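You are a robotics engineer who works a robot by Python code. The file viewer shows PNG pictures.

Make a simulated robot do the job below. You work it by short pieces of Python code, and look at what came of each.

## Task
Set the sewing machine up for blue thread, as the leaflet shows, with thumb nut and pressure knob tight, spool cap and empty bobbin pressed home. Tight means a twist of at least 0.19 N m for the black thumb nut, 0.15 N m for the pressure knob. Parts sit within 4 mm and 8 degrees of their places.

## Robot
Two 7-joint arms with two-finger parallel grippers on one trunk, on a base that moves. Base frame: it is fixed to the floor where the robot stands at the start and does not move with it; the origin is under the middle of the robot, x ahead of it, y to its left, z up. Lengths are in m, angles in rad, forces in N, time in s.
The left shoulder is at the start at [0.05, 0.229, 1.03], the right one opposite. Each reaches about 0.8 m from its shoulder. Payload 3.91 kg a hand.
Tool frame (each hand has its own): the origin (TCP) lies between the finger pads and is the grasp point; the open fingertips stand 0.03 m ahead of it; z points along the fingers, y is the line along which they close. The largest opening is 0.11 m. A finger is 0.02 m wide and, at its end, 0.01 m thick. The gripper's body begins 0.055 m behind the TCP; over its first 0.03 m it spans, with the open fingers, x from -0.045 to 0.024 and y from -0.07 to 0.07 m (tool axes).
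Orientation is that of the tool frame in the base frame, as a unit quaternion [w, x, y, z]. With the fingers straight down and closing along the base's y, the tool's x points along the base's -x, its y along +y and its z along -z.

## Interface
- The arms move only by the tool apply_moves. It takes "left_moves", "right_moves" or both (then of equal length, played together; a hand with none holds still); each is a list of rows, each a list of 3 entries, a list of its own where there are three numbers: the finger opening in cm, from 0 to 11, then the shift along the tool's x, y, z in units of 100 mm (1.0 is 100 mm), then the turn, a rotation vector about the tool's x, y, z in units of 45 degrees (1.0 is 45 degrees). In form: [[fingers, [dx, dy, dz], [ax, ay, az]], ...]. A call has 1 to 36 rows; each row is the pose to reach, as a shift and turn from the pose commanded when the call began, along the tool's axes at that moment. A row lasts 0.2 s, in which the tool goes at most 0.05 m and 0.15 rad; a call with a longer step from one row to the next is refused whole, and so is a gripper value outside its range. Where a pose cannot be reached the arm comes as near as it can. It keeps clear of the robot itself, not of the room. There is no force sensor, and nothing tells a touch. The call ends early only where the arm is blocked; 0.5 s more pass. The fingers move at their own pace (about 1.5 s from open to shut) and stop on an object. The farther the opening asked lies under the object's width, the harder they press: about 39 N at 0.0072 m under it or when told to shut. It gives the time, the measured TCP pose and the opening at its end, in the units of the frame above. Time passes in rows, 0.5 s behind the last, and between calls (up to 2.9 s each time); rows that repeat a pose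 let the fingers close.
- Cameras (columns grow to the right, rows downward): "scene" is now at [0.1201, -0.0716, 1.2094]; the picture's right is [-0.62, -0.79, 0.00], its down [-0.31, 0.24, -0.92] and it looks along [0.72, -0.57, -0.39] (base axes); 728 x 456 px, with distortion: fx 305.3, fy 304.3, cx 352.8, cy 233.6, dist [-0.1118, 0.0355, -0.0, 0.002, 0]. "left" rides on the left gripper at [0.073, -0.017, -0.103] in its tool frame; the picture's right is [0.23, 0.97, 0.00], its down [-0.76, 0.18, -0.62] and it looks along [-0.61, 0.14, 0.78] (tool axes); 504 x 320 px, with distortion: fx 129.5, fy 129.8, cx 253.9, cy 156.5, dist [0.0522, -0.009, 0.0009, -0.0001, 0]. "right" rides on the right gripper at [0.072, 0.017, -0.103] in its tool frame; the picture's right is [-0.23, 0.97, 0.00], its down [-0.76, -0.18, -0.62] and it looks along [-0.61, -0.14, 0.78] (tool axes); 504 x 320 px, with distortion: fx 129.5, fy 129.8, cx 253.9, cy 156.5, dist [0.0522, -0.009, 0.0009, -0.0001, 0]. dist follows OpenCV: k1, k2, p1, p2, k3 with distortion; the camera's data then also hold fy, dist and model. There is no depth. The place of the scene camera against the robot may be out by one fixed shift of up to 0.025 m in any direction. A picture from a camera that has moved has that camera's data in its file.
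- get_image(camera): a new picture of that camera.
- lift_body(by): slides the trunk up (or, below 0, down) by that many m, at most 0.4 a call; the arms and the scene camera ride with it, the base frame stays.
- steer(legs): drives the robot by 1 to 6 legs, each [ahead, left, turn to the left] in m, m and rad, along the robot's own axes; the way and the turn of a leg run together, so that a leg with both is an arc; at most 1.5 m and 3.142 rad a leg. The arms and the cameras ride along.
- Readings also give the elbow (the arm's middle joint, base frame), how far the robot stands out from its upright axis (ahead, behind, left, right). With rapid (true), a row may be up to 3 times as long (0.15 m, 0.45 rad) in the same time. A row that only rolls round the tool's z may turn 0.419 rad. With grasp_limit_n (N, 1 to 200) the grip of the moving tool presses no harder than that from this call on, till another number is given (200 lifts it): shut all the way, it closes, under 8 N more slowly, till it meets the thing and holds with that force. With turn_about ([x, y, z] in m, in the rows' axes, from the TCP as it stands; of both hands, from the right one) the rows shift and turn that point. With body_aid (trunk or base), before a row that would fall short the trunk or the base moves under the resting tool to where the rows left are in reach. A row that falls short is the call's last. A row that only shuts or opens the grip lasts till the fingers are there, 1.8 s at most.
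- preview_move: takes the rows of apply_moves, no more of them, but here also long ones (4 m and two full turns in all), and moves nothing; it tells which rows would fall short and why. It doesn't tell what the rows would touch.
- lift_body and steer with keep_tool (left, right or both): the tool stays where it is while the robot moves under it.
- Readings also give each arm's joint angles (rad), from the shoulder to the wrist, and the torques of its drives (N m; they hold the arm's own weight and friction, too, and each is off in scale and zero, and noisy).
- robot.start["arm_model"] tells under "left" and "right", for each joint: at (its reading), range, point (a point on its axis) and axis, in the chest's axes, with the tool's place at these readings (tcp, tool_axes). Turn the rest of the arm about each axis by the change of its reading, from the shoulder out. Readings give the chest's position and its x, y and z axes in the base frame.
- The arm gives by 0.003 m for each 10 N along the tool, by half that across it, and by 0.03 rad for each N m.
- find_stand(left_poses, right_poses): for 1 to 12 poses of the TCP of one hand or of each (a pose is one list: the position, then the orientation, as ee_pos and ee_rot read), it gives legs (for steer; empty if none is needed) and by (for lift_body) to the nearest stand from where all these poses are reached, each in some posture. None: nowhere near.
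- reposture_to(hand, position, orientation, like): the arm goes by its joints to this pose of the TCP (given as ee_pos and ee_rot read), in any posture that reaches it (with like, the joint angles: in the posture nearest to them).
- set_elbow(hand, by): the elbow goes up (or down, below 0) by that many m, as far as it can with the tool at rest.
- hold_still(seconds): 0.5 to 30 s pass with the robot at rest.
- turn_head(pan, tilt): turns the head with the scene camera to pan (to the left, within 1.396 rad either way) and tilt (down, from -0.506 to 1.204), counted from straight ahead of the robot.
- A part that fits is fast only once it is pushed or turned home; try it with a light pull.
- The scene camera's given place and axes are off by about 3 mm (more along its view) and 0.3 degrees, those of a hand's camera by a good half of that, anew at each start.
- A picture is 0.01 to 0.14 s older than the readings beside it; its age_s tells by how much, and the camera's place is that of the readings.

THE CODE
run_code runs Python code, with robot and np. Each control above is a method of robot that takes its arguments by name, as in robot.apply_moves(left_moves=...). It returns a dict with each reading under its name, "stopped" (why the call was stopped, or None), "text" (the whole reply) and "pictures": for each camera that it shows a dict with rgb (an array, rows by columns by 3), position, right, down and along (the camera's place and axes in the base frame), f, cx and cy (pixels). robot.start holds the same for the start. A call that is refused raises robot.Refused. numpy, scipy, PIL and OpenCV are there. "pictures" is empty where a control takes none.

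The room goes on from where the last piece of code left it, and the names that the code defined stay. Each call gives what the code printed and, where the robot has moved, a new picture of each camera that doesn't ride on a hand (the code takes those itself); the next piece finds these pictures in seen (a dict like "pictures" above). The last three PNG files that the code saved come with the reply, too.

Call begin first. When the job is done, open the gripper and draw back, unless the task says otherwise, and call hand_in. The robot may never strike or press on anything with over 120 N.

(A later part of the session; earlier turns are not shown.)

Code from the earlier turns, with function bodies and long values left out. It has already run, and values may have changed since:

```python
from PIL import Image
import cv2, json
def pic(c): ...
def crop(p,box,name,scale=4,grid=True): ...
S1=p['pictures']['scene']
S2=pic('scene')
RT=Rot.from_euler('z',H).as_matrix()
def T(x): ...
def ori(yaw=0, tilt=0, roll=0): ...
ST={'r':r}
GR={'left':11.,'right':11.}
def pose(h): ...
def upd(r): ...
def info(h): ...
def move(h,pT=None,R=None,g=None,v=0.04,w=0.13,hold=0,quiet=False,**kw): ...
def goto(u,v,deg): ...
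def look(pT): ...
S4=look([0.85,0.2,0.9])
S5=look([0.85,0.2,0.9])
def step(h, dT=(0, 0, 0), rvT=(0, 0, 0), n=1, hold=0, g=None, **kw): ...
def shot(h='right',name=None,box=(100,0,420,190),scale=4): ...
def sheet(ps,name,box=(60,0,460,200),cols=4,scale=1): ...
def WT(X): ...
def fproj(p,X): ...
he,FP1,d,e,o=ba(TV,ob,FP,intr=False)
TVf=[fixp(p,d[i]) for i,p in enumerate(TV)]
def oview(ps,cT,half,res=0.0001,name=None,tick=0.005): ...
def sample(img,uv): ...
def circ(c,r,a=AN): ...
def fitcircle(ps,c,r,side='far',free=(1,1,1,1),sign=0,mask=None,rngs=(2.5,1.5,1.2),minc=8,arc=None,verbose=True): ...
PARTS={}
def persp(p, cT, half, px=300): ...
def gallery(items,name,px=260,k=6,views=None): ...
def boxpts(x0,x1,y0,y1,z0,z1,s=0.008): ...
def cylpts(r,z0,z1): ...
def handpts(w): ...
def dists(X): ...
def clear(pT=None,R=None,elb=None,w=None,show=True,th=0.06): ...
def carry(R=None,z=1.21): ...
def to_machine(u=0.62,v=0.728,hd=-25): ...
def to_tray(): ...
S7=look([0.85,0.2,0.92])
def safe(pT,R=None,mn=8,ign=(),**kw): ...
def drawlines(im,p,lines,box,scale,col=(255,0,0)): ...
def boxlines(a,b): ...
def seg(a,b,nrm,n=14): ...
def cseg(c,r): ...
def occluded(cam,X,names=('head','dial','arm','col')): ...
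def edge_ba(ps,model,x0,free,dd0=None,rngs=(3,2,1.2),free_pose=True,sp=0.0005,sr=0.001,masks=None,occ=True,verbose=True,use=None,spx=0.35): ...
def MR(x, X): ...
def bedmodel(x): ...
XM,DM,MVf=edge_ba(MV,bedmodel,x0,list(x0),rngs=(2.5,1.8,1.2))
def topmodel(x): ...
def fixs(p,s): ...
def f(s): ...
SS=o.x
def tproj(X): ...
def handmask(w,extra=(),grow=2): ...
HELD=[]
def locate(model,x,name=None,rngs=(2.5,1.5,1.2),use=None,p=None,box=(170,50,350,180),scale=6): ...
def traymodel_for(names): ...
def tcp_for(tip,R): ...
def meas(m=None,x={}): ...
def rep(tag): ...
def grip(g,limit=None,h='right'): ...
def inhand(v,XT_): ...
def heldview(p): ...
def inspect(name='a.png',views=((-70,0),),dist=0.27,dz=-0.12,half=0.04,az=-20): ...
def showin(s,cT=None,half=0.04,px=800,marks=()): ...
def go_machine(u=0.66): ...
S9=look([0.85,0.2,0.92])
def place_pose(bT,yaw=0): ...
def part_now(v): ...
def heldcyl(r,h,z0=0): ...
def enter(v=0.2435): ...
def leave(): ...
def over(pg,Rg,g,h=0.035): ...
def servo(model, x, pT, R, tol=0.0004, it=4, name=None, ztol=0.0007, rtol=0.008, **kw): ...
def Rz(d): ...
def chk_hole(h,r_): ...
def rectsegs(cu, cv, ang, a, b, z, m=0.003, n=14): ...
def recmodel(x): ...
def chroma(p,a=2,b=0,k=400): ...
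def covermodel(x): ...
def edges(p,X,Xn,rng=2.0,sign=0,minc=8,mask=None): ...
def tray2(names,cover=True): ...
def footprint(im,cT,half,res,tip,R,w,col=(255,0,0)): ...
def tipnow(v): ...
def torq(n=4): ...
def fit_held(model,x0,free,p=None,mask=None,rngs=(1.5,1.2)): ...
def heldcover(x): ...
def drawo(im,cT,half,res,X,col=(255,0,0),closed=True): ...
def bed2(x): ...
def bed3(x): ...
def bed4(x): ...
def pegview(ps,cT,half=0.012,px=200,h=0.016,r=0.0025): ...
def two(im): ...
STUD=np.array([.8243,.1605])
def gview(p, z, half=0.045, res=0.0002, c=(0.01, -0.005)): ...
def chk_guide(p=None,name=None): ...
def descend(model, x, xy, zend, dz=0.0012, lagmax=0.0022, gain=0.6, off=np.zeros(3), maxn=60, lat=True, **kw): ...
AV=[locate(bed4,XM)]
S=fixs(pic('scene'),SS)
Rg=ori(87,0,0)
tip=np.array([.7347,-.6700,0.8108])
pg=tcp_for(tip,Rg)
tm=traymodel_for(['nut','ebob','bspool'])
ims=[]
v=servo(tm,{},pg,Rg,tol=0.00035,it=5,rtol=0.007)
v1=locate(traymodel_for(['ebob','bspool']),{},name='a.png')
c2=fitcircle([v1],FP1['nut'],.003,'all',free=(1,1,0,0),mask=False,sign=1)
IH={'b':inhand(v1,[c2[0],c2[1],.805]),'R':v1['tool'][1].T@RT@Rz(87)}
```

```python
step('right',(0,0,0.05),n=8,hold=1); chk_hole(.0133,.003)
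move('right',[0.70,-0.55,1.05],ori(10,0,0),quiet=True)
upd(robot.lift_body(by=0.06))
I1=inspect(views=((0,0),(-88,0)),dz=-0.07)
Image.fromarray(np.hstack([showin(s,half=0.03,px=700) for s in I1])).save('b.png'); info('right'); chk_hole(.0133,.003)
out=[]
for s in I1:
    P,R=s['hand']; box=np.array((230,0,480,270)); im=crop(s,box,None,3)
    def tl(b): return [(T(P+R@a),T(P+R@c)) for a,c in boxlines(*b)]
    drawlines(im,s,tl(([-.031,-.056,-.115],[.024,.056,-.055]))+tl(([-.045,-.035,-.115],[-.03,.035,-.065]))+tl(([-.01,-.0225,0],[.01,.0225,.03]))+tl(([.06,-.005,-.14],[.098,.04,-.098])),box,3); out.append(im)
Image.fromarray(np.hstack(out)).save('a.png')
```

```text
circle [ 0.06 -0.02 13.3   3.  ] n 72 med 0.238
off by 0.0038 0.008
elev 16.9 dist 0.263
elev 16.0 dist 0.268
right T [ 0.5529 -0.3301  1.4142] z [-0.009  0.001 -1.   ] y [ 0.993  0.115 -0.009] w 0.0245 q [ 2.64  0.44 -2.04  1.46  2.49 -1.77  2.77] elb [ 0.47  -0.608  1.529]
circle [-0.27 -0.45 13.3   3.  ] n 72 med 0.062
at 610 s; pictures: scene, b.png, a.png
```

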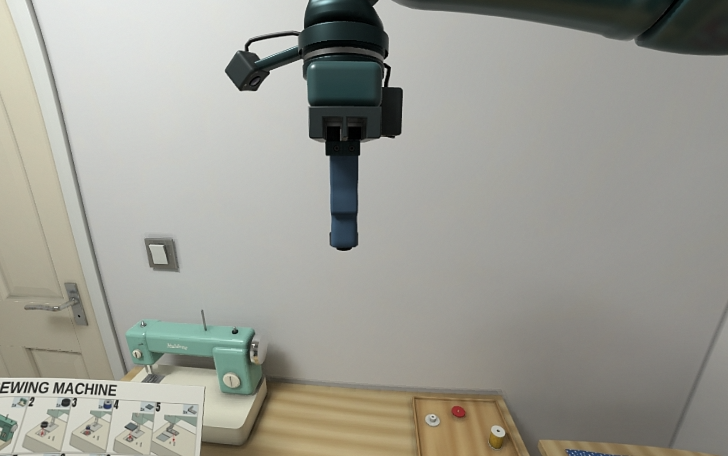

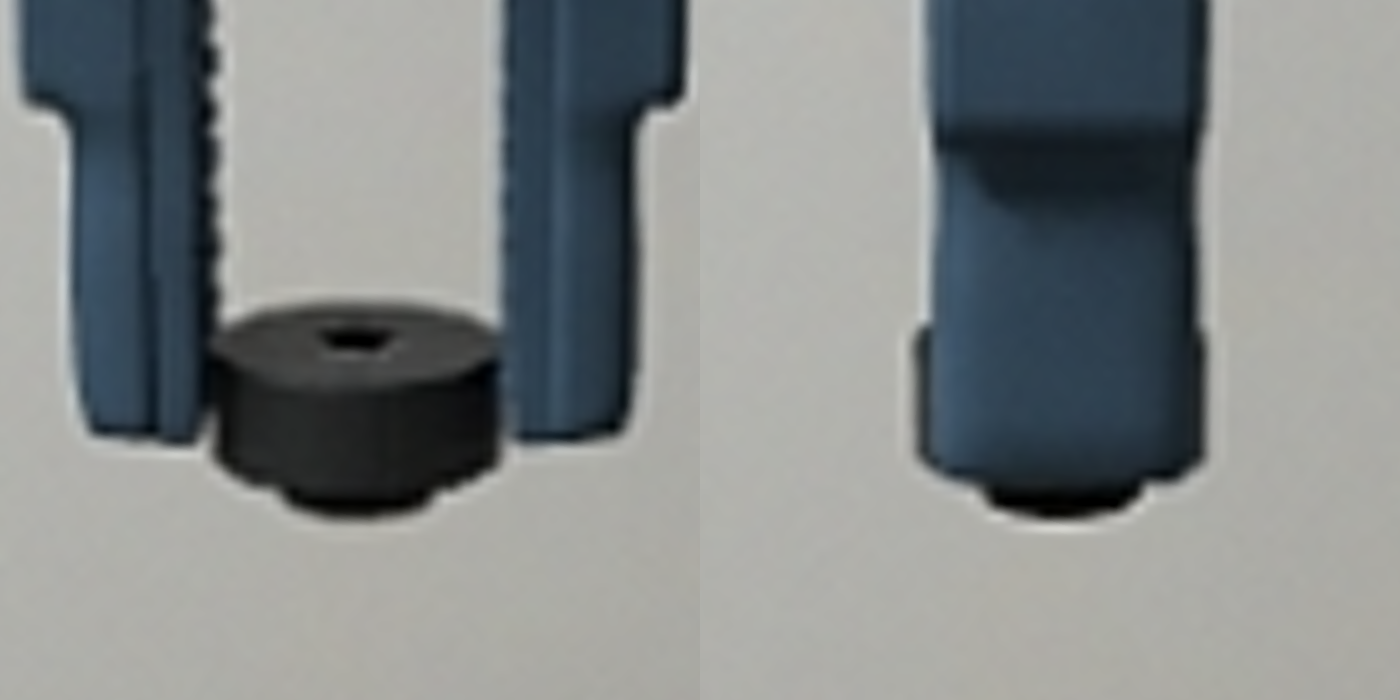

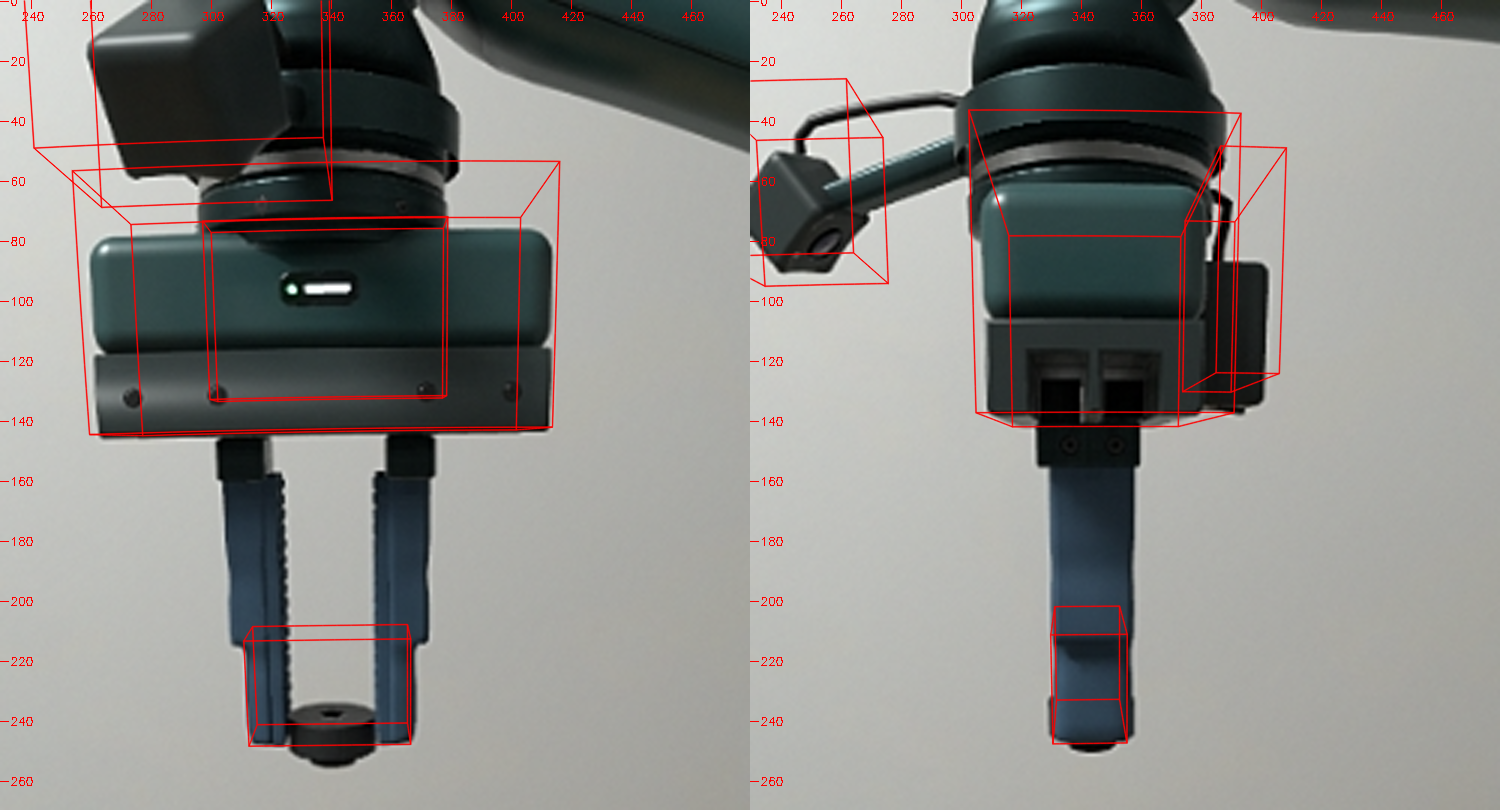

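```python
def handpts(w):
    y=max(0.056,w/2+0.016)
    return np.vstack([boxpts(-.025,.025,-y,y,-.075,-.055),boxpts(-.025,.025,-.056,.056,-.105,-.075),boxpts(-.045,-.024,-.03,.03,-.10,-.056),boxpts(-.034,-.024,-.01,.01,-.12,-.10),cylpts(.036,-.16,-.105),cylpts(.055,-.22,-.16),
        boxpts(.06,.098,-.005,.04,-.14,-.095),boxpts(-.013,.013,w/2,w/2+.016,-.055,-.005),boxpts(-.013,.013,-w/2-.016,-w/2,-.055,-.005)])
IH['b']=np.array([0.0003,0.0003,0.0369]); IH['R']=(RT.T@ori(0,0,0)).T
carry(ori(10,0,0)); go_machine(); look([0.85,0.2,0.92])
HELD[:]=heldcyl(.0127,.0135)
enter(0.1605)
pp,Rp=place_pose([*STUD,0.879],0); print(pp,T(Rp[:,2]))
safe(pp+[-0.005,0,0.02],Rp,mn=7,quiet=True); clear()
pp,Rp=place_pose([*STUD,0.879],33)
safe(pp+[0,0,0.003],Rp,mn=5,hold=1);clear()
v=servo(bed4,XM,pp,Rp,tol=0.0003,name='a.png',it=6,rtol=0.006)
print(part_now(v)); clear()
S=fixs(pic('scene'),SS); Image.fromarray(persp(S,[0.84,0.17,0.92],0.09,800)[0]).save('c.png'); chk_hole(.0133,.003)
```

```text
right T [ 0.6341 -0.5729  1.2105] z [-0.001 -0.002 -1.   ] y [-0.172  0.985 -0.002] w 0.0245 q [ 2.37  1.38 -2.06  1.99  1.83 -1.78  0.86] elb [ 0.468 -0.815  1.331]
body (array([ 0.12 , -0.381]), np.float64(24.8), 1.2827) [0.41, 0.295, 0.439, 0.595]
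body (array([0.095, 0.774]), np.float64(-24.5), 1.283) [0.409, 0.295, 0.439, 0.595]
body (array([0.658, 0.751]), np.float64(-23.8), 1.2836) [0.409, 0.295, 0.439, 0.595]
body (array([0.657, 0.724]), np.float64(-24.9), 1.2834) [0.409, 0.295, 0.439, 0.594]
right T [0.8304 0.2288 1.2097] z [ 0.005  0.003 -1.   ] y [0.64  0.768 0.005] w 0.0245 q [ 2.37  1.38 -2.06  1.99  1.83 -1.78  0.86] elb [0.538 0.196 1.33 ]
clear mm {}
clear mm {'leaf': 22, 'arm': 35, 'head': 40, 'tpin': 41}
[0.8246 0.1602 0.9159] [ 0.  0. -1.]
clear mm {'arm': 23, 'tpin': 25, 'head': 33, 'dial': 35, 'leaf': 37}
off by 0.0044 0.007
right T [0.8256 0.1608 0.9232] z [-0.001  0.006 -1.   ] y [-0.546  0.838  0.006] w 0.0245 q [ 1.55  1.32 -2.11  1.7   1.49 -1.02 -0.61] elb [0.571 0.186 1.272]
clear mm {'arm': 6, 'tpin': 24, 'head': 32, 'dial': 33, 'leaf': 37, 'fore_leaf': 59}
 err mm [-1.67 -0.77 -7.37] mrad [-5.6  0.1 -1.5] corr [-0.3 -0.9  0.3]
 err mm [-0.81 -0.78  0.12] mrad [-6.7 -0.1 -0.1] corr [-0.2  0.   0.5]
 err mm [-0.22  0.28  0.31] mrad [-5.  -0.3  0.6] corr [ 1.2 -0.7  0.1]
 err mm [-0.09  0.31  0.32] mrad [-5.3 -0.8  0.4] corr [ 1.1 -0.8  0.1]
 err mm [-0.12  0.24 -0.69] mrad [-4.8  0.3  0.6] corr [ 0.3 -0.4  0.2]
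(array([0.82441863, 0.16028269, 0.879692  ]), array([-0.00027997, -0.00478989,  0.99998849]))
clear mm {'arm': 7, 'tpin': 25, 'head': 34, 'dial': 34, 'leaf': 37, 'fore_leaf': 55}
circle [ 2.05  0.06 13.3   3.  ] n 25 med 0.163
at 640 s; pictures: scene, a.png, c.png
```

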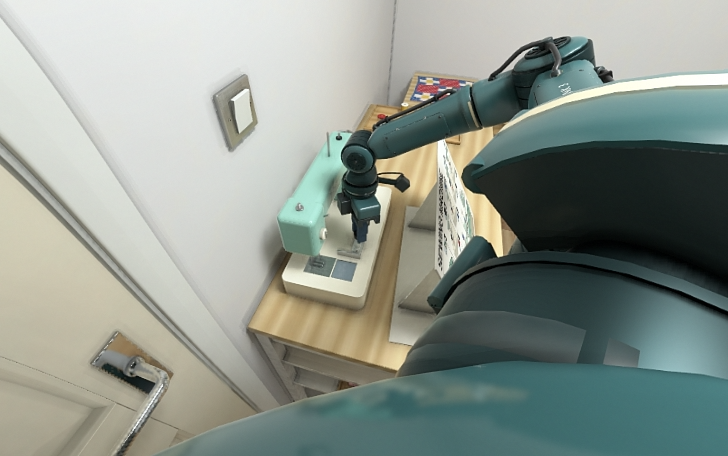

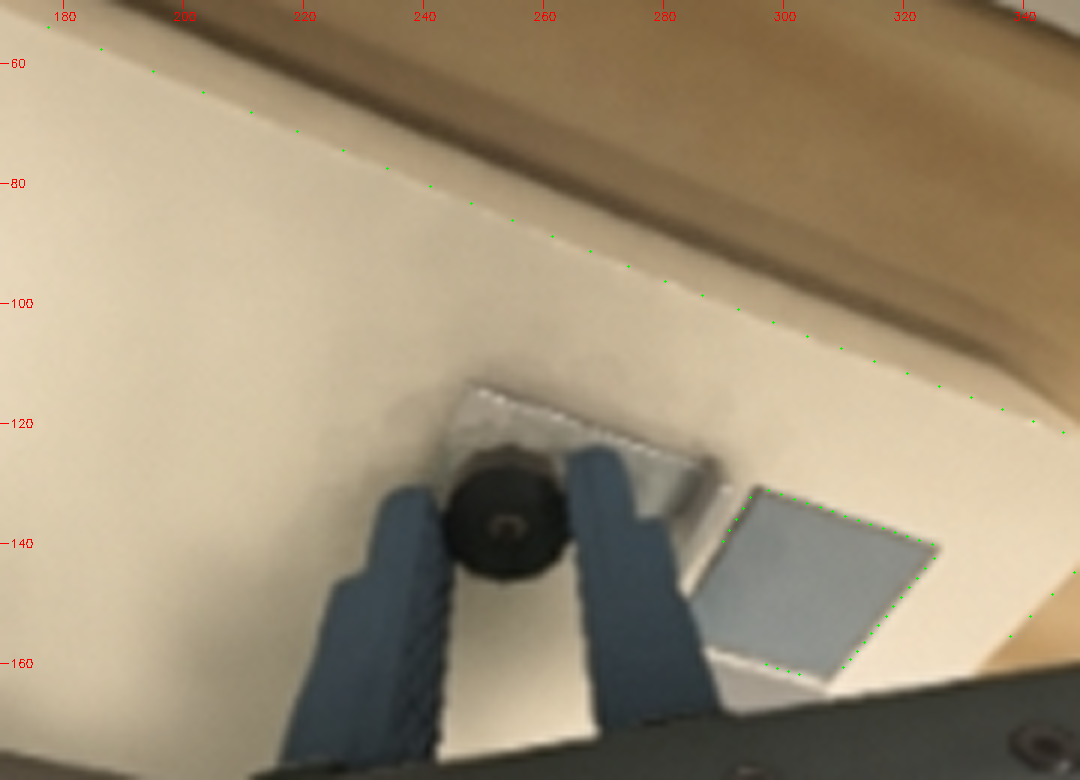

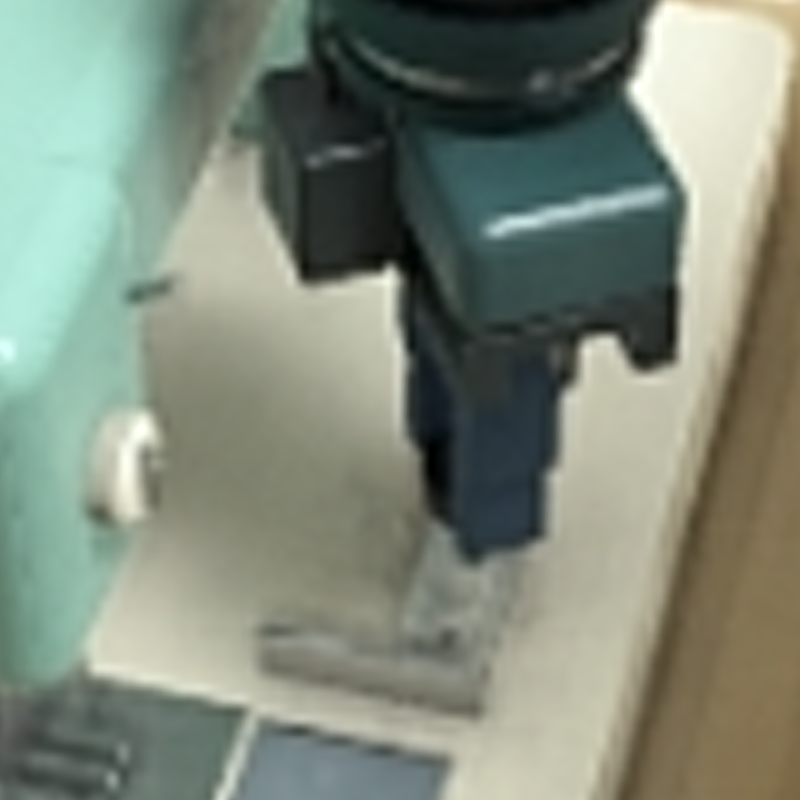

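```python
v,st=descend(bed4,XM,STUD,0.858,dz=0.001,lagmax=0.0018)
print(st,part_now(v)); crop(v,(200,100,330,175),'a.png',9); clear()
```

```text
879.7(-0.1,0.2|0.0) 878.7(-0.2,0.3|-0.0) 877.5(0.2,-0.3|-0.2) 877.6(0.1,-0.4|0.9) 876.4(0.1,-0.6|0.7) 875.4(0.1,0.6|0.7) 874.3(0.1,-0.3|0.6) 873.4(0.0,-0.3|0.7) 872.5(-0.1,0.3|0.8) 871.8(-0.1,-0.0|1.1) 870.8(-0.0,0.4|1.1) 869.1(-0.0,0.3|0.4) 867.7(0.1,0.4|0.0) 866.4(0.5,0.1|-0.3) 866.4(0.5,0.1|0.7) 866.5(0.5,0.1|1.8) 866.5(0.5,0.1|2.8)
True (array([0.82378744, 0.16044483, 0.86650049]), array([0.00266884, 0.00465084, 0.99998562]))
clear mm {'arm': 7, 'tpin': 24, 'head': 33, 'dial': 33, 'leaf': 41, 'fore_leaf': 47}
at 648 s; pictures: scene, a.png
```

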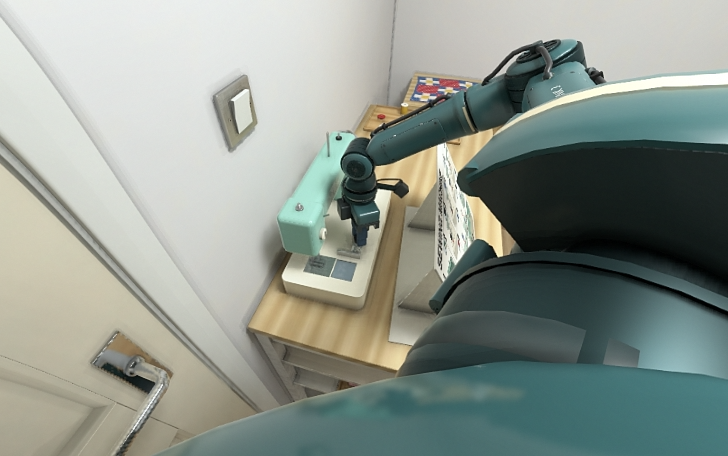

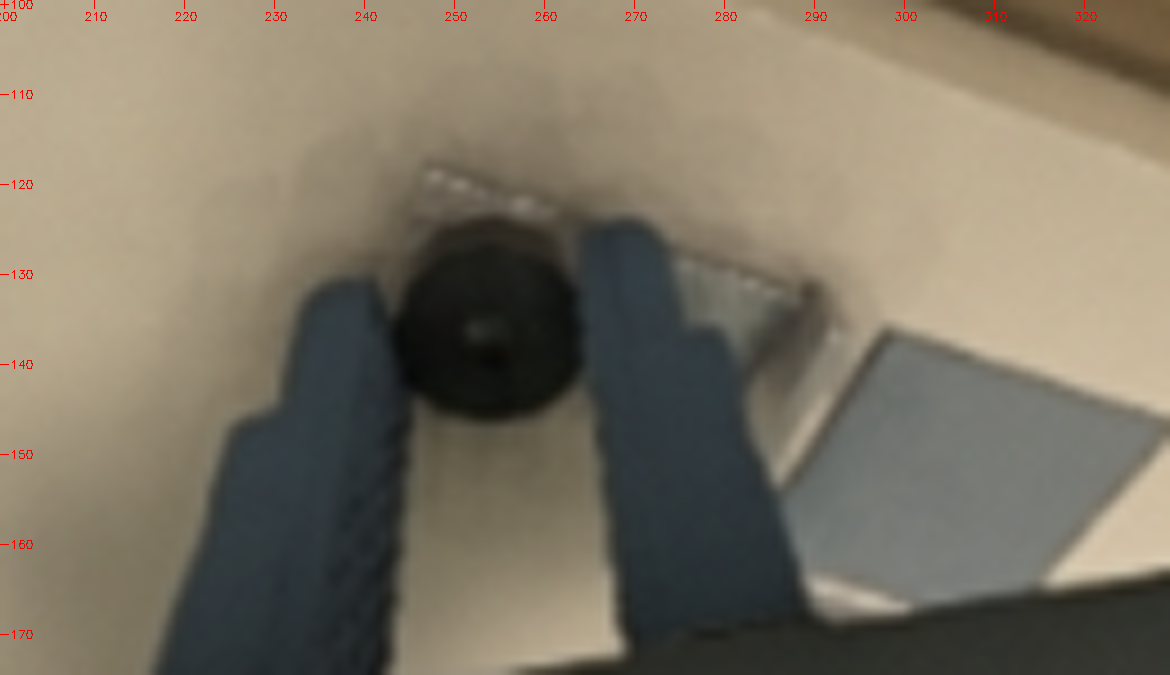

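```python
def yawof(R): y=T(R[:,1]); return np.degrees(np.arctan2(-y[0],y[1]))
def roll(deg,dz=0,n=None,hold=1,**kw):
    # deg>0: clockwise seen from above; dz>0: along the tool (down)
    n=n or max(1,int(np.ceil(abs(deg)/7.5)))
    rows=[[float(GR['right']),[0,0,dz*10*k/n],[0,0,deg/45*k/n]] for k in range(1,n+1)]
    return upd(robot.apply_moves(right_moves=rows+[rows[-1]]*hold,**kw))
def t7(n=3):
    o=[ST['r']['right_joint torques'][6]]
    for i in range(n-1): step('right'); o.append(ST['r']['right_joint torques'][6])
    return np.mean(o)
def status(model=None,x=None,tag=''):
    tq=t7(); v=locate(model or bed4,XM if x is None else x); b,_=part_now(v)
    print(tag,'yaw %.1f'%yawof(v['tool'][1]),(b*1000).round(1),'t7 %.3f'%tq,'w',ST['r']['right_gripper_width']); return v,tq
step('right',(0,0,0.0007),hold=1)
status()
for k in range(6):
    roll(11); v,tq=status()
    if abs(tq)>0.3: break
clear()
```

```text
yaw 32.8 [823.8 160.4 866.5] t7 0.013 w 0.024
 yaw 22.0 [825.  160.9 866.3] t7 0.050 w 0.0231
 yaw 11.0 [825.2 160.9 866.1] t7 0.023 w 0.0232
 yaw 0.2 [825.1 160.5 866.1] t7 0.050 w 0.0232
 yaw -11.0 [825.2 160.3 866. ] t7 0.037 w 0.0232
 yaw -21.7 [825.1 160.1 865.9] t7 0.043 w 0.0232
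 yaw -32.7 [825.2 159.8 866.1] t7 0.013 w 0.0232
clear mm {'arm': 7, 'tpin': 19, 'head': 22, 'dial': 29, 'fore_leaf': 49}
at 657 s; pictures: scene
```

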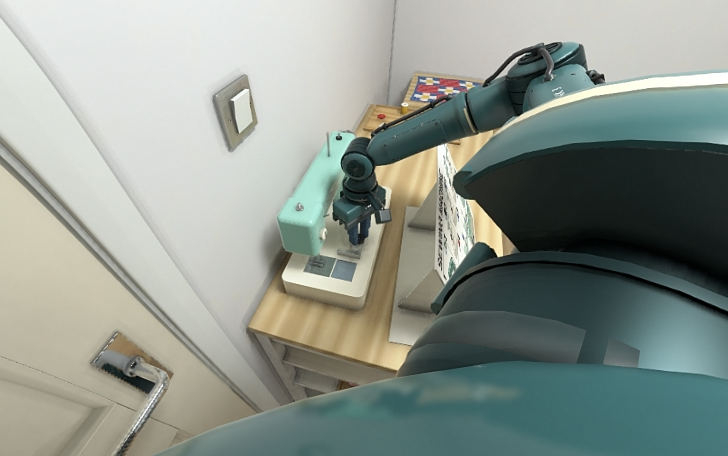

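```python
def nut_z(v,z0):
    M=handmask(v['w'],grow=1)
    return fitcircle([v],[*STUD,z0],.0122,'far',free=(0,0,1,0),mask=M,sign=1,verbose=False,rngs=(2,1.5,1.2))[2]
NZ=[]
def nutcycle(ztop,y0=33,sweep=66,force=20,tqmax=0.25):
    grip_q(3.1)
    cur=yawof(pose('right')[1]); roll(cur-y0,n=int(np.ceil(abs(cur-y0)/15)))
    R=ori(y0,0,0); tipz=max(ztop-0.007,0.8672)
    import io,contextlib
    with contextlib.redirect_stdout(io.StringIO()): v=servo(bed4,XM,tcp_for([*STUD,tipz],R),R,tol=0.0005,it=4)
    z=nut_z(v,ztop); NZ.append(z); print('nut top %.2f'%(z*1000),'tip',(tipnow(v)*1000).round(1))
    grip_q(0,force)
    z0=tipnow(locate(bed4,XM))
    out=[]
    for k in range(3):
        roll(sweep/3,dz=0.0004); tq=t7(); out.append(round(tq,3))
        if abs(tq)>tqmax: break
    v=locate(bed4,XM); print('   t7',out,'w',ST['r']['right_gripper_width'],'yaw %.1f'%yawof(v['tool'][1]),'d',((tipnow(v)-z0)*1000).round(1))
    return z,tq
def grip_q(g,limit=None):
    GR['right']=g; kw={} if limit is None else {'grasp_limit_n':limit}
    upd(robot.apply_moves(right_moves=[[float(g),[0,0,0],[0,0,0]]],**kw)); upd(robot.apply_moves(right_moves=[[float(g),[0,0,0],[0,0,0]]]*2))
step('right',(0,0,0.0015),hold=1)
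zt=0.8793
for i in range(3):
    zt,tq=nutcycle(zt)
    if abs(tq)>0.25: break
crop(shot(),(200,100,330,175),'a.png',9); clear()
```

```text
nut top 878.84 tip [824.2 160.4 872.7]
   t7 [np.float64(0.037), np.float64(0.0), np.float64(0.037)] w 0.0249 yaw -33.1 d [-0.2 -0.3 -0.5]
nut top 878.70 tip [824.4 161.1 871.5]
   t7 [np.float64(0.043), np.float64(0.04), np.float64(0.01)] w 0.0235 yaw -33.1 d [-0.3 -1.  -0.4]
nut top 878.73 tip [823.8 160.6 871.6]
   t7 [np.float64(0.037), np.float64(0.04), np.float64(0.04)] w 0.025 yaw -32.9 d [-0.2 -0.2 -0.6]
clear mm {'arm': 8, 'tpin': 20, 'head': 22, 'dial': 29, 'fore_leaf': 45}
at 687 s; pictures: scene, a.png
```

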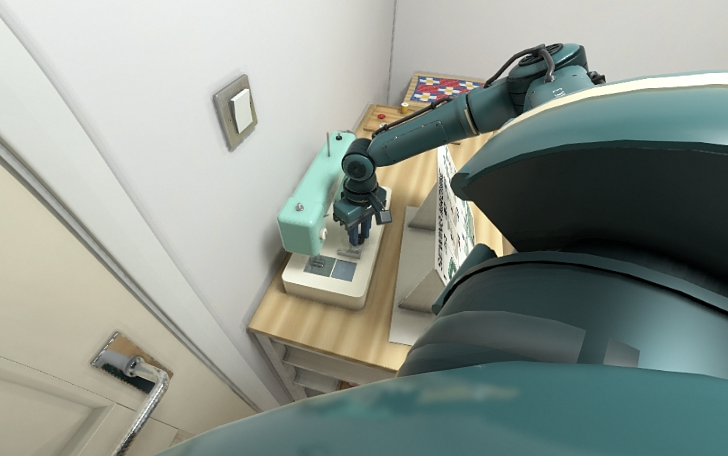

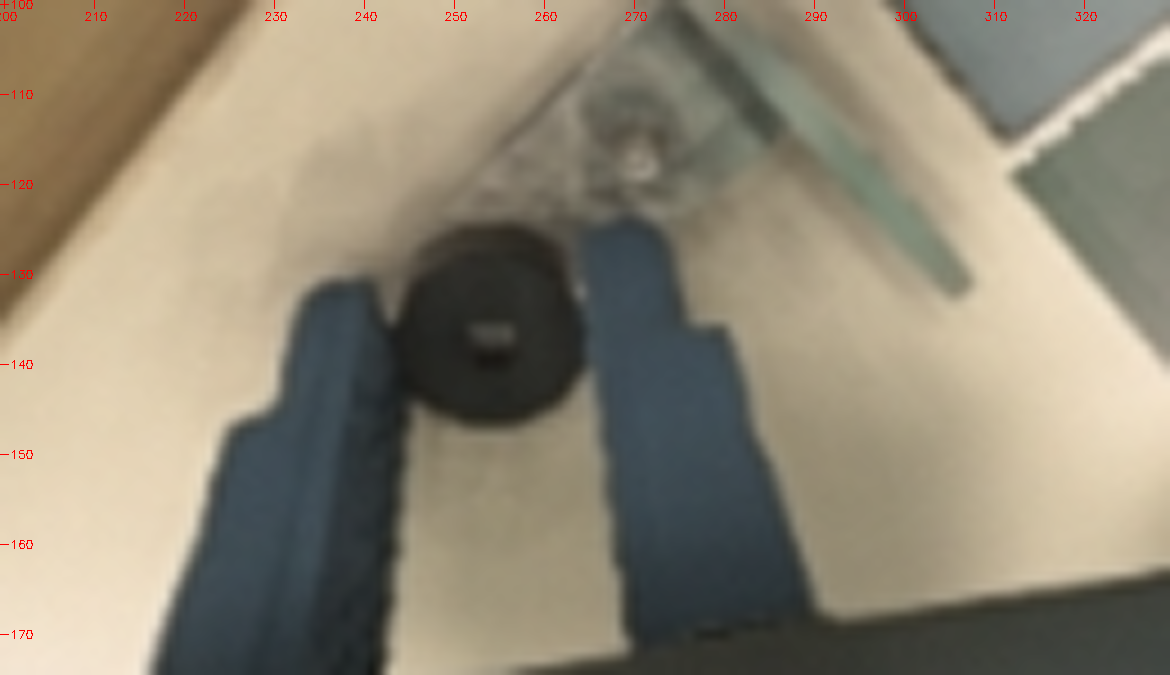

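```python
for i in range(6):
    zt,tq=nutcycle(zt)
    if abs(tq)>0.25: break
```

```text
nut top 878.39 tip [823.2 160.5 870.9]
   t7 [np.float64(0.017), np.float64(0.03), np.float64(-0.0)] w 0.0237 yaw -32.8 d [-0.2  0.2 -0.3]
nut top 878.06 tip [824.2 160.1 871.2]
   t7 [np.float64(0.013), np.float64(0.04), np.float64(0.02)] w 0.0248 yaw -33.1 d [-0.1 -0.4 -0.6]
nut top 878.06 tip [823.9 160.6 870.8]
   t7 [np.float64(0.023), np.float64(-0.007), np.float64(0.033)] w 0.024 yaw -33.1 d [-0.2 -0.4 -0.5]
nut top 877.66 tip [824.4 160.1 870.8]
   t7 [np.float64(0.037), np.float64(0.02), np.float64(0.027)] w 0.025 yaw -33.1 d [-0.3 -0.9 -0.1]
nut top 877.67 tip [823.9 160.3 870.1]
   t7 [np.float64(0.043), np.float64(0.027), np.float64(0.033)] w 0.0244 yaw -33.1 d [-0.2 -0.2 -0.6]
nut top 877.32 tip [824.5 160.1 870.9]
   t7 [np.float64(0.01), np.float64(0.013), np.float64(0.057)] w 0.0245 yaw -32.7 d [-0.1 -0.4 -0.4]
at 744 s; pictures: scene
```

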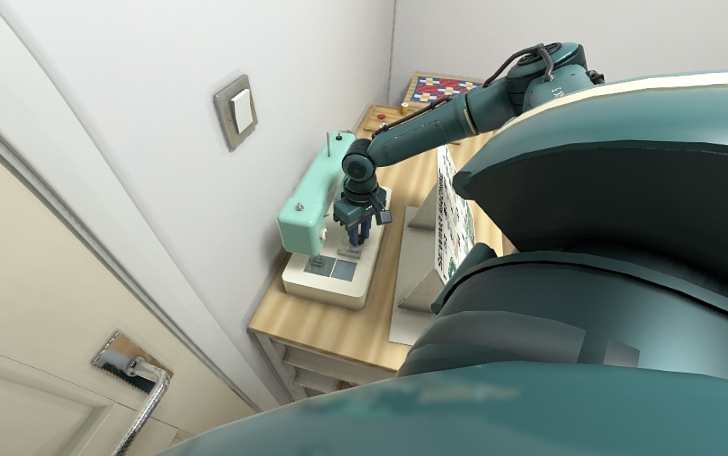

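```python
for i in range(12):
    zt,tq=nutcycle(zt,force=12,tqmax=0.12)
    if abs(tq)>0.12: break
```

```text
nut top 877.38 tip [824.4 160.1 870.3]
   t7 [np.float64(0.007), np.float64(0.033), np.float64(0.033)] w 0.0251 yaw -33.3 d [-0.2 -0.5 -0.6]
nut top 877.13 tip [824.  160.2 870.6]
   t7 [np.float64(0.027), np.float64(0.043), np.float64(0.02)] w 0.0244 yaw -32.8 d [ 0.1 -0.4 -0.7]
nut top 876.82 tip [824.4 160.2 870.8]
   t7 [np.float64(-0.013), np.float64(0.02), np.float64(0.043)] w 0.0252 yaw -33.1 d [-0.3 -0.4 -0.6]
nut top 876.68 tip [824.2 160.8 870.5]
   t7 [np.float64(0.007), np.float64(0.013), np.float64(0.033)] w 0.0235 yaw -33.1 d [ 0.4 -0.9 -0.8]
nut top 876.56 tip [824.6 160.3 869.7]
   t7 [np.float64(0.007), np.float64(0.047), np.float64(0.023)] w 0.0252 yaw -33.1 d [-0.2 -0.6 -0.7]
nut top 876.40 tip [823.8 160.6 869.1]
   t7 [np.float64(-0.007), np.float64(0.043), np.float64(0.037)] w 0.0237 yaw -33.2 d [-0.2 -0.3 -0.6]
nut top 876.23 tip [823.9 160.5 869. ]
   t7 [np.float64(0.017), np.float64(0.033), np.float64(0.027)] w 0.0254 yaw -32.8 d [-0.2 -0.2 -0.4]
nut top 875.99 tip [824.5 160.8 869.3]
   t7 [np.float64(0.017), np.float64(0.057), np.float64(0.023)] w 0.0239 yaw -33.1 d [-0.4 -0.8 -0.6]
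nut top 875.80 tip [824.9 160.8 869.2]
   t7 [np.float64(-0.01), np.float64(0.05), np.float64(0.033)] w 0.0256 yaw -32.9 d [-0.1 -1.1 -0.7]
nut top 875.59 tip [824.2 159.7 869.2]
   t7 [np.float64(0.047), np.float64(0.0), np.float64(0.023)] w 0.0242 yaw -32.8 d [-0.3 -0.3 -0.2]
nut top 875.45 tip [824.5 160.3 868.4]
   t7 [np.float64(0.023), np.float64(0.03), np.float64(0.013)] w 0.0251 yaw -33.2 d [-0.3 -0.5 -0.4]
nut top 875.34 tip [824.2 160.  868.2]
   t7 [np.float64(0.093), np.float64(0.047), np.float64(0.08)] w 0.0247 yaw -32.8 d [-0.2 -0.1 -0.5]
at 857 s; pictures: scene
```

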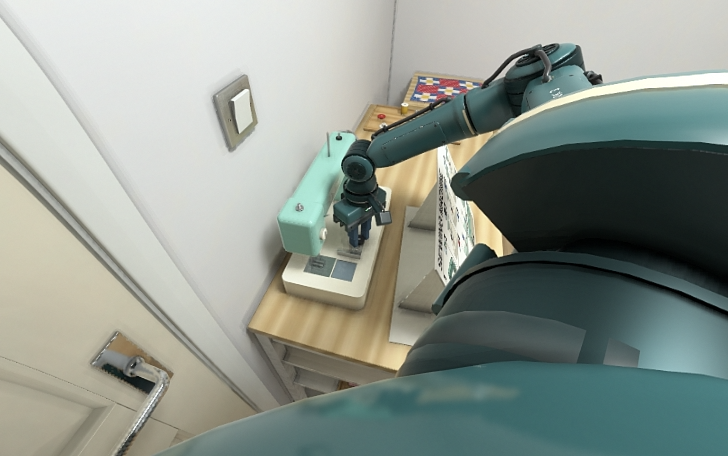

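```python
import io,contextlib
def regrip(ztop,y0=33,force=25):
    grip_q(3.1)
    cur=yawof(pose('right')[1]); roll(cur-y0,n=max(1,int(np.ceil(abs(cur-y0)/15))))
    print('free t7 after turning back %.3f'%t7(6))
    R=ori(y0,0,0); tipz=max(ztop-0.0075,0.8672)
    with contextlib.redirect_stdout(io.StringIO()): v=servo(bed4,XM,tcp_for([*STUD,tipz],R),R,tol=0.0004,it=6)
    z=nut_z(v,ztop); print('nut top %.2f'%(z*1000),'tip',(tipnow(v)*1000).round(1))
    grip_q(0,force); print('closed t7 %.3f'%t7(6),ST['r']['right_gripper_width']); return z,v
def fine(n,d=4,tqmax=0.3,k=4):
    for i in range(n):
        roll(d); tq=t7(k); print('yaw %.1f t7 %.3f w %.1f'%(yawof(pose('right')[1]),tq,ST['r']['right_gripper_width']*1000),end=' | ')
        if abs(tq)>tqmax: break
    print(); return tq
zt,vb=regrip(zt)
tq=fine(16)
va=shot()
Image.fromarray(np.hstack([crop(vb,(225,110,285,160),None,11,False),crop(va,(225,110,285,160),None,11,False)])).save('a.png')
```

```text
free t7 after turning back 0.020
nut top 875.29 tip [824.6 160.6 867.6]
closed t7 0.010 0.0244
yaw 28.8 t7 0.053 w 23.9 | yaw 24.9 t7 -0.025 w 23.3 | yaw 20.9 t7 0.118 w 23.3 | yaw 16.8 t7 0.085 w 23.3 | yaw 13.1 t7 0.102 w 23.3 | yaw 9.1 t7 0.093 w 23.3 | yaw 5.1 t7 0.103 w 23.3 | yaw 0.8 t7 0.107 w 23.3 | yaw -3.2 t7 0.030 w 23.3 | yaw -7.4 t7 0.115 w 23.3 | yaw -11.0 t7 0.128 w 23.3 | yaw -15.0 t7 0.090 w 23.3 | yaw -18.8 t7 0.105 w 23.3 | yaw -22.9 t7 0.150 w 23.3 | yaw -26.8 t7 0.113 w 23.3 | yaw -30.9 t7 0.082 w 23.2 |
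at 888 s; pictures: scene, a.png
```

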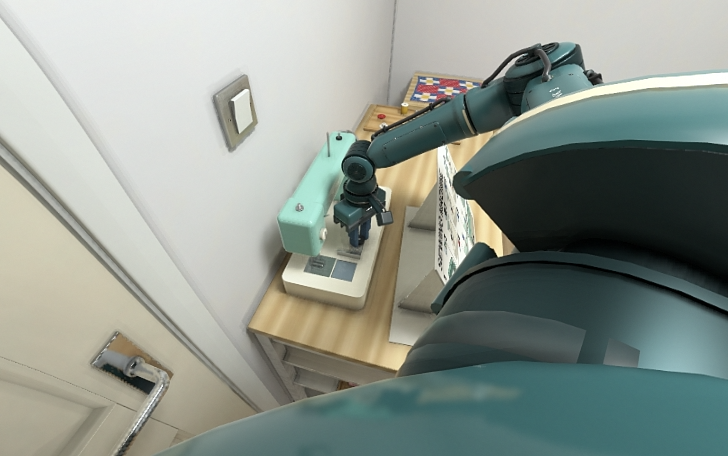

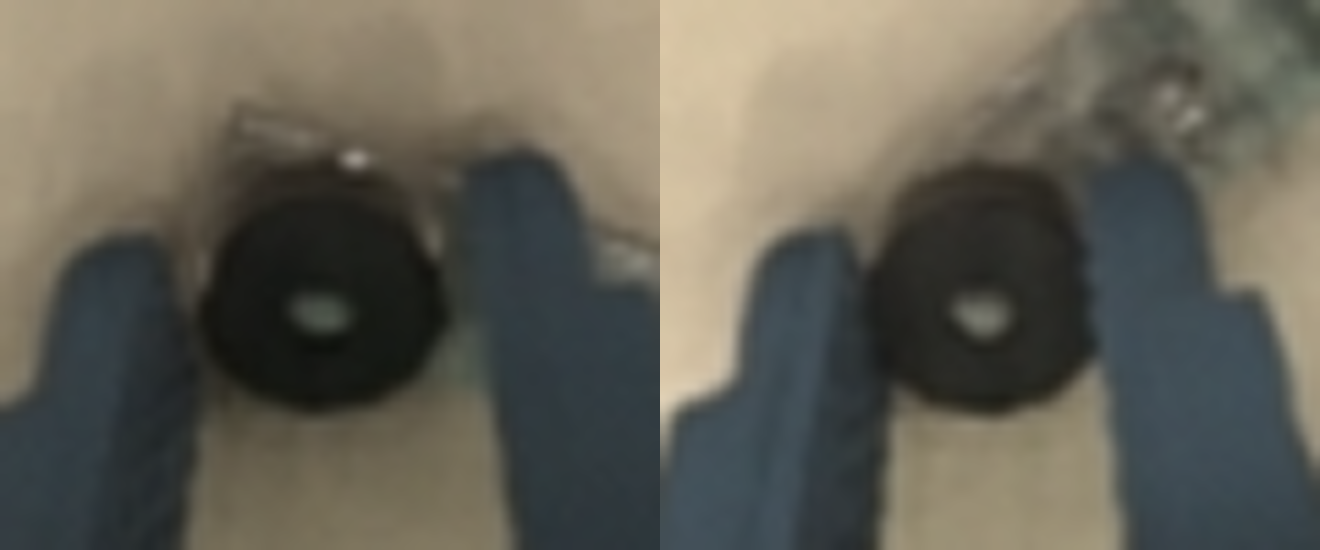

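```python
for j in range(3):
    zt,vb=regrip(zt,force=30)
    tq=fine(11,d=6,tqmax=0.33,k=3)
    if abs(tq)>0.33: break
```

```text
free t7 after turning back 0.033
nut top 875.11 tip [824.2 160.4 867.7]
closed t7 0.022 0.0252
yaw 26.8 t7 0.087 w 24.6 | yaw 20.9 t7 0.083 w 24.1 | yaw 14.7 t7 0.103 w 23.5 | yaw 9.1 t7 0.090 w 23.2 | yaw 3.1 t7 0.147 w 23.2 | yaw -3.2 t7 0.180 w 23.2 | yaw -9.1 t7 0.163 w 23.2 | yaw -15.0 t7 0.197 w 23.2 | yaw -21.1 t7 0.183 w 23.2 | yaw -26.9 t7 0.200 w 23.2 | yaw -32.7 t7 0.200 w 23.2 | 
free t7 after turning back 0.038
nut top 874.89 tip [824.5 160.3 867.8]
closed t7 0.008 0.025
yaw 27.1 t7 0.137 w 24.8 | yaw 20.9 t7 0.073 w 24.1 | yaw 14.7 t7 0.103 w 23.5 | yaw 9.1 t7 0.220 w 23.2 | yaw 3.2 t7 0.227 w 23.2 | yaw -2.8 t7 0.230 w 23.2 | yaw -8.7 t7 0.230 w 23.2 | yaw -14.6 t7 0.240 w 23.2 | yaw -20.5 t7 0.233 w 23.2 | yaw -26.4 t7 0.283 w 23.3 | yaw -32.7 t7 0.290 w 23.3 | 
free t7 after turning back 0.042
nut top 875.05 tip [824.6 160.7 867.3]
closed t7 0.013 0.0249
yaw 27.1 t7 0.123 w 25.0 | yaw 21.0 t7 0.083 w 24.0 | yaw 15.2 t7 0.093 w 23.1 | yaw 9.4 t7 0.243 w 23.1 | yaw 3.2 t7 0.300 w 23.1 | yaw -2.7 t7 0.307 w 23.1 | yaw -8.8 t7 0.297 w 23.1 | yaw -14.3 t7 0.443 w 23.5 |
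at 948 s; pictures: scene
```

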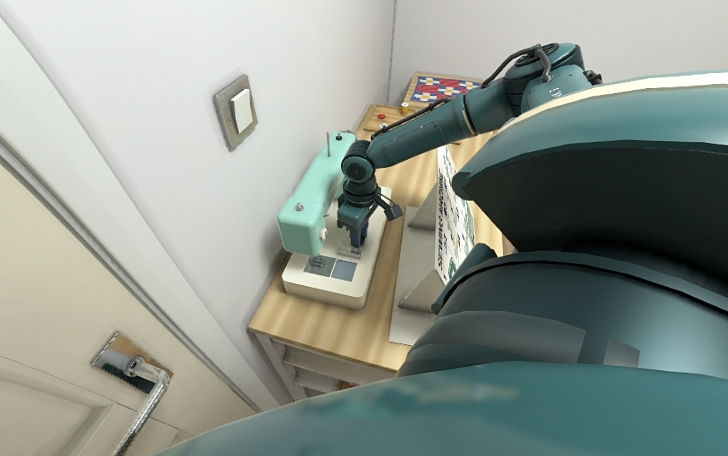

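```python
print('holding t7 %.3f'%t7(8))
grip_q(3.4); HELD[:]=[]
print('free t7 %.3f'%t7(8))
step('right',(0,0,0.015),n=4,hold=1)
safe([0.812,0.17,0.925],ori(0,6,0),hold=1,g=8,mn=5)
AV=[locate(bed4,XM)]
safe([0.81,0.17,0.99],ori(0,4,0),hold=1)
AV.append(locate(bed4,XM))
S=fixs(pic('scene'),SS)
Image.fromarray(np.hstack([persp(p,[0.83,0.195,0.86],0.07,520)[0] for p in AV+[S]])).save('b.png')
```

```text
holding t7 0.319
free t7 0.019
right T [0.8123 0.1698 0.9221] z [ 0.111  0.    -0.994] y [-0.001  1.    -0.   ] w 0.0801 q [ 1.48  1.44 -2.05  1.81  1.41 -0.92 -0.02] elb [0.536 0.197 1.269]
right T [0.8091 0.1689 0.9926] z [ 0.067  0.001 -0.998] y [0.001 1.    0.001] w 0.0801 q [ 1.59  1.52 -1.92  1.9   1.46 -1.19 -0.04] elb [0.513 0.199 1.275]
at 957 s; pictures: scene, b.png
```

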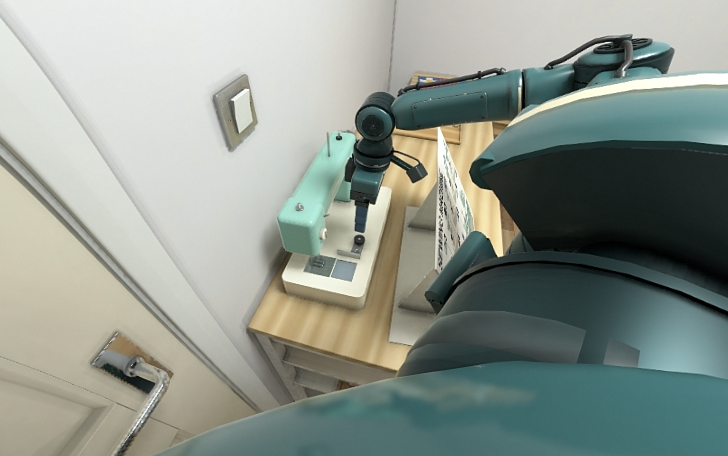

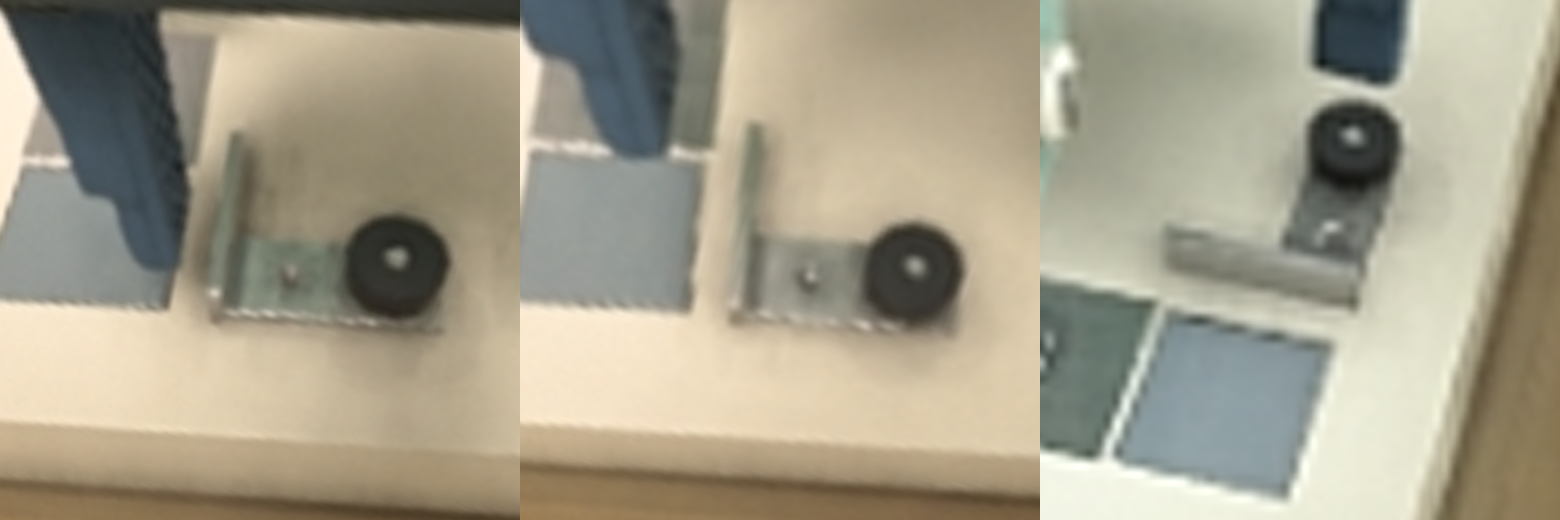

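```python
safe([0.81,0.17,1.14],ori(0,4,0),g=11)
goto(0.66,0.728,-12)
info('right')
UV=[]
def take(p_,o_,mn=12):
    try:
        safe(p_,ori(*o_),mn=mn,hold=1,quiet=True); UV.append(shot()); clear(th=0.03)
    except Exception as ex: print(p_,o_,ex)
for p_,o_ in [([0.88,0.2,1.14],(0,0,0)),([0.92,0.244,1.09],(0,0,0)),([0.90,0.24,1.08],(-40,0,0)),([0.90,0.24,1.08],(40,10,0)),([0.90,0.15,1.13],(0,0,0)),([0.92,0.063,1.13],(0,0,0)),([0.90,0.063,1.125],(-45,0,0)),([0.90,0.08,1.125],(-80,5,0)),([0.90,0.063,1.125],(45,0,0)),([0.90,0.05,1.125],(75,0,0)),([0.90,0.063,1.12],(0,25,0)),([0.90,0.0,1.125],(0,10,0)),([0.92,-0.016,1.085],(0,5,0)),([0.90,-0.016,1.085],(40,5,0)),([0.90,-0.016,1.10],(-45,10,0))]:
    take(p_,o_)
safe([0.86,0.0,1.15],ori(0,5,0))
sheet(UV,'a.png')
```

```text
off by 0.0032 0.002
right T [0.8096 0.172  1.1375] z [ 0.071 -0.001 -0.997] y [ 0.001  1.    -0.   ] w 0.1097 q [ 1.77  1.57 -1.63  1.96  1.63 -1.63 -0.04] elb [0.498 0.21  1.289]
body (array([0.662, 0.73 ]), np.float64(-12.0), 1.2826) [0.409, 0.295, 0.439, 0.596]
right T [0.9328 0.2242 1.1376] z [ 0.068  0.015 -0.998] y [-0.223  0.975 -0.   ] w 0.1097 q [ 1.77  1.57 -1.63  1.96  1.63 -1.63 -0.04] elb [0.622 0.185 1.286]
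clear mm {}
clear mm {'switch': 21, 'wall': 27}
clear mm {'switch': 27}
clear mm {}
clear mm {}
clear mm {'wall': 26}
clear mm {}
clear mm {'wall': 28}
clear mm {}
clear mm {'wall': 24}
off by 0.0032 0.012
clear mm {}
clear mm {}
[0.92, -0.016, 1.085] (0, 5, 0) too close {'pin': 10}
clear mm {}
clear mm {}
right T [ 0.8594 -0.0002  1.1499] z [ 0.083 -0.    -0.997] y [-0.003  1.    -0.001] w 0.1097 q [ 1.29  1.6  -1.1   1.19  1.56 -1.68 -0.62] elb [0.616 0.189 1.288]
at 987 s; pictures: scene, a.png
```

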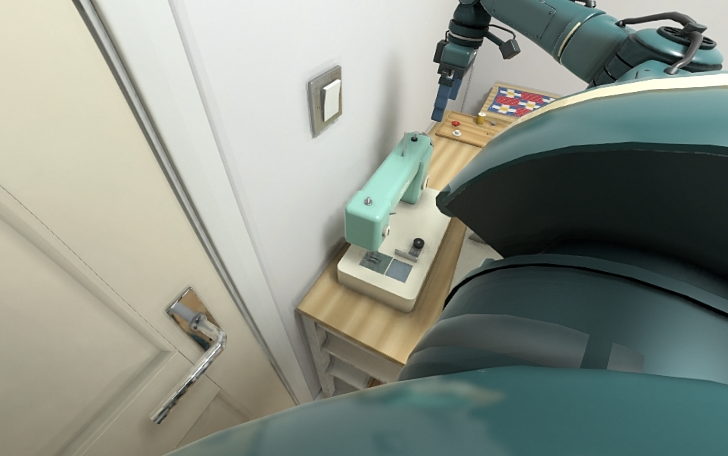

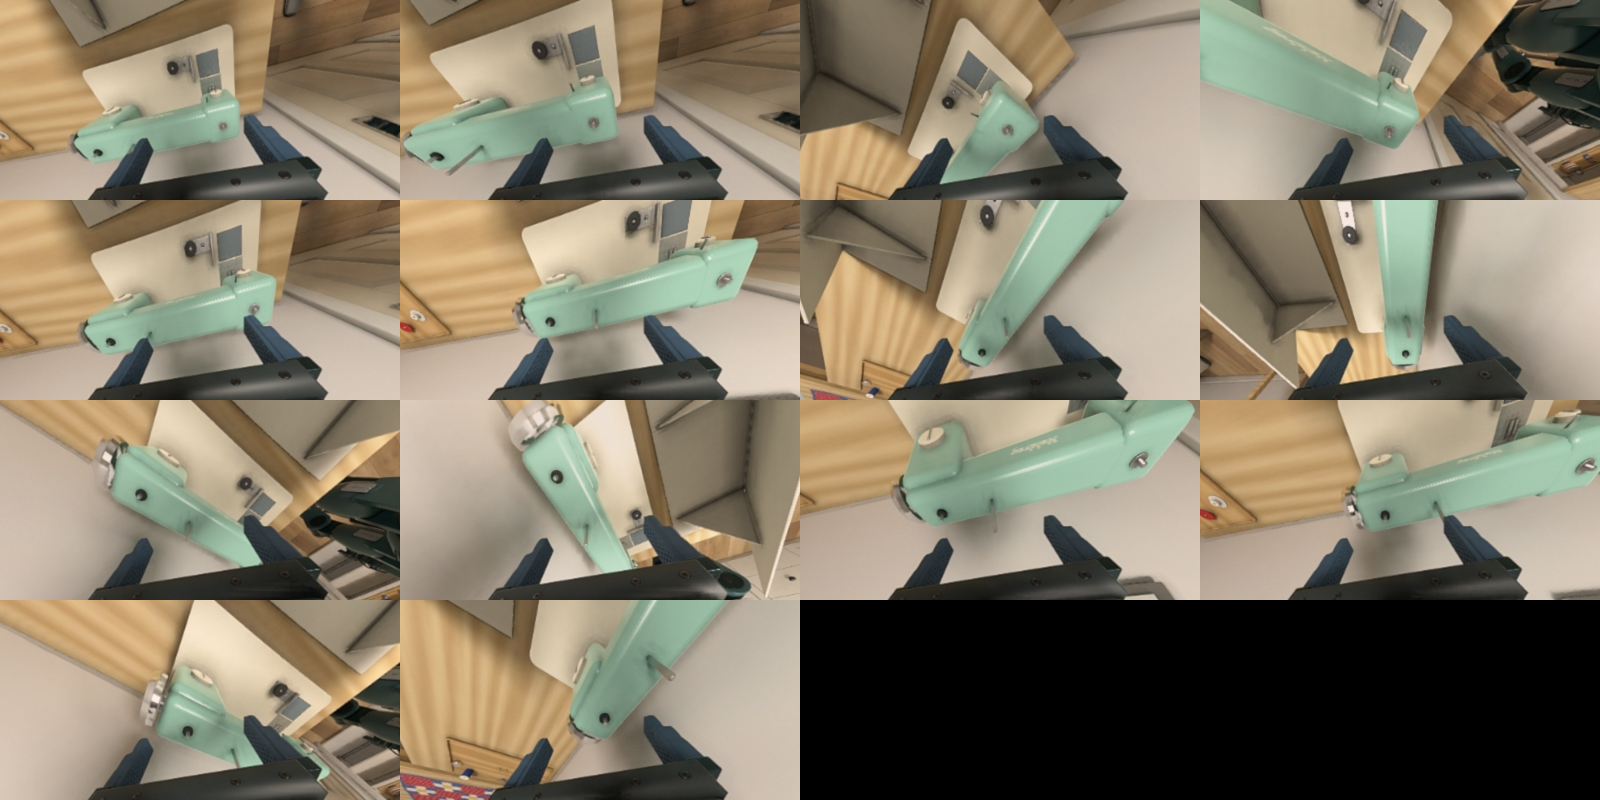

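```python
Snow=fixs(pic('scene'),SS)
SVs=[fixs(p,SS) for p in (S1,S2,S4,S5,S7,S9)]+[Snow]
Image.fromarray(np.hstack([persp(p,[1.0,0.222,1.192],0.07,228)[0] for p in SVs])).save('a.png')
def wallview(p,u,half=0.06,res=0.0005,c=(0.222,1.192)):
    a=np.arange(-half,half,res); V,Z=np.meshgrid(c[0]-a,c[1]-a); X=np.stack([np.full(V.size,u),V.ravel(),Z.ravel()],1)
    uv=fproj(p,WT(X)).reshape(V.shape+(2,)).astype(np.float32); return cv2.remap(p['rgb'],uv[...,0],uv[...,1],cv2.INTER_CUBIC)
rows=[]
for u in (0.995,1.005,1.015,1.025):
    ims=[wallview(p,u) for p in (SVs[0],SVs[1],SVs[2],SVs[3],SVs[4],SVs[6])]
    for im in ims: cv2.drawMarker(im,(120,120),(255,0,0),0,10,1)
    rows.append(np.hstack(ims))
Image.fromarray(np.vstack(rows)).save('b.png')
```

```text
at 987 s; pictures: a.png, b.png
```

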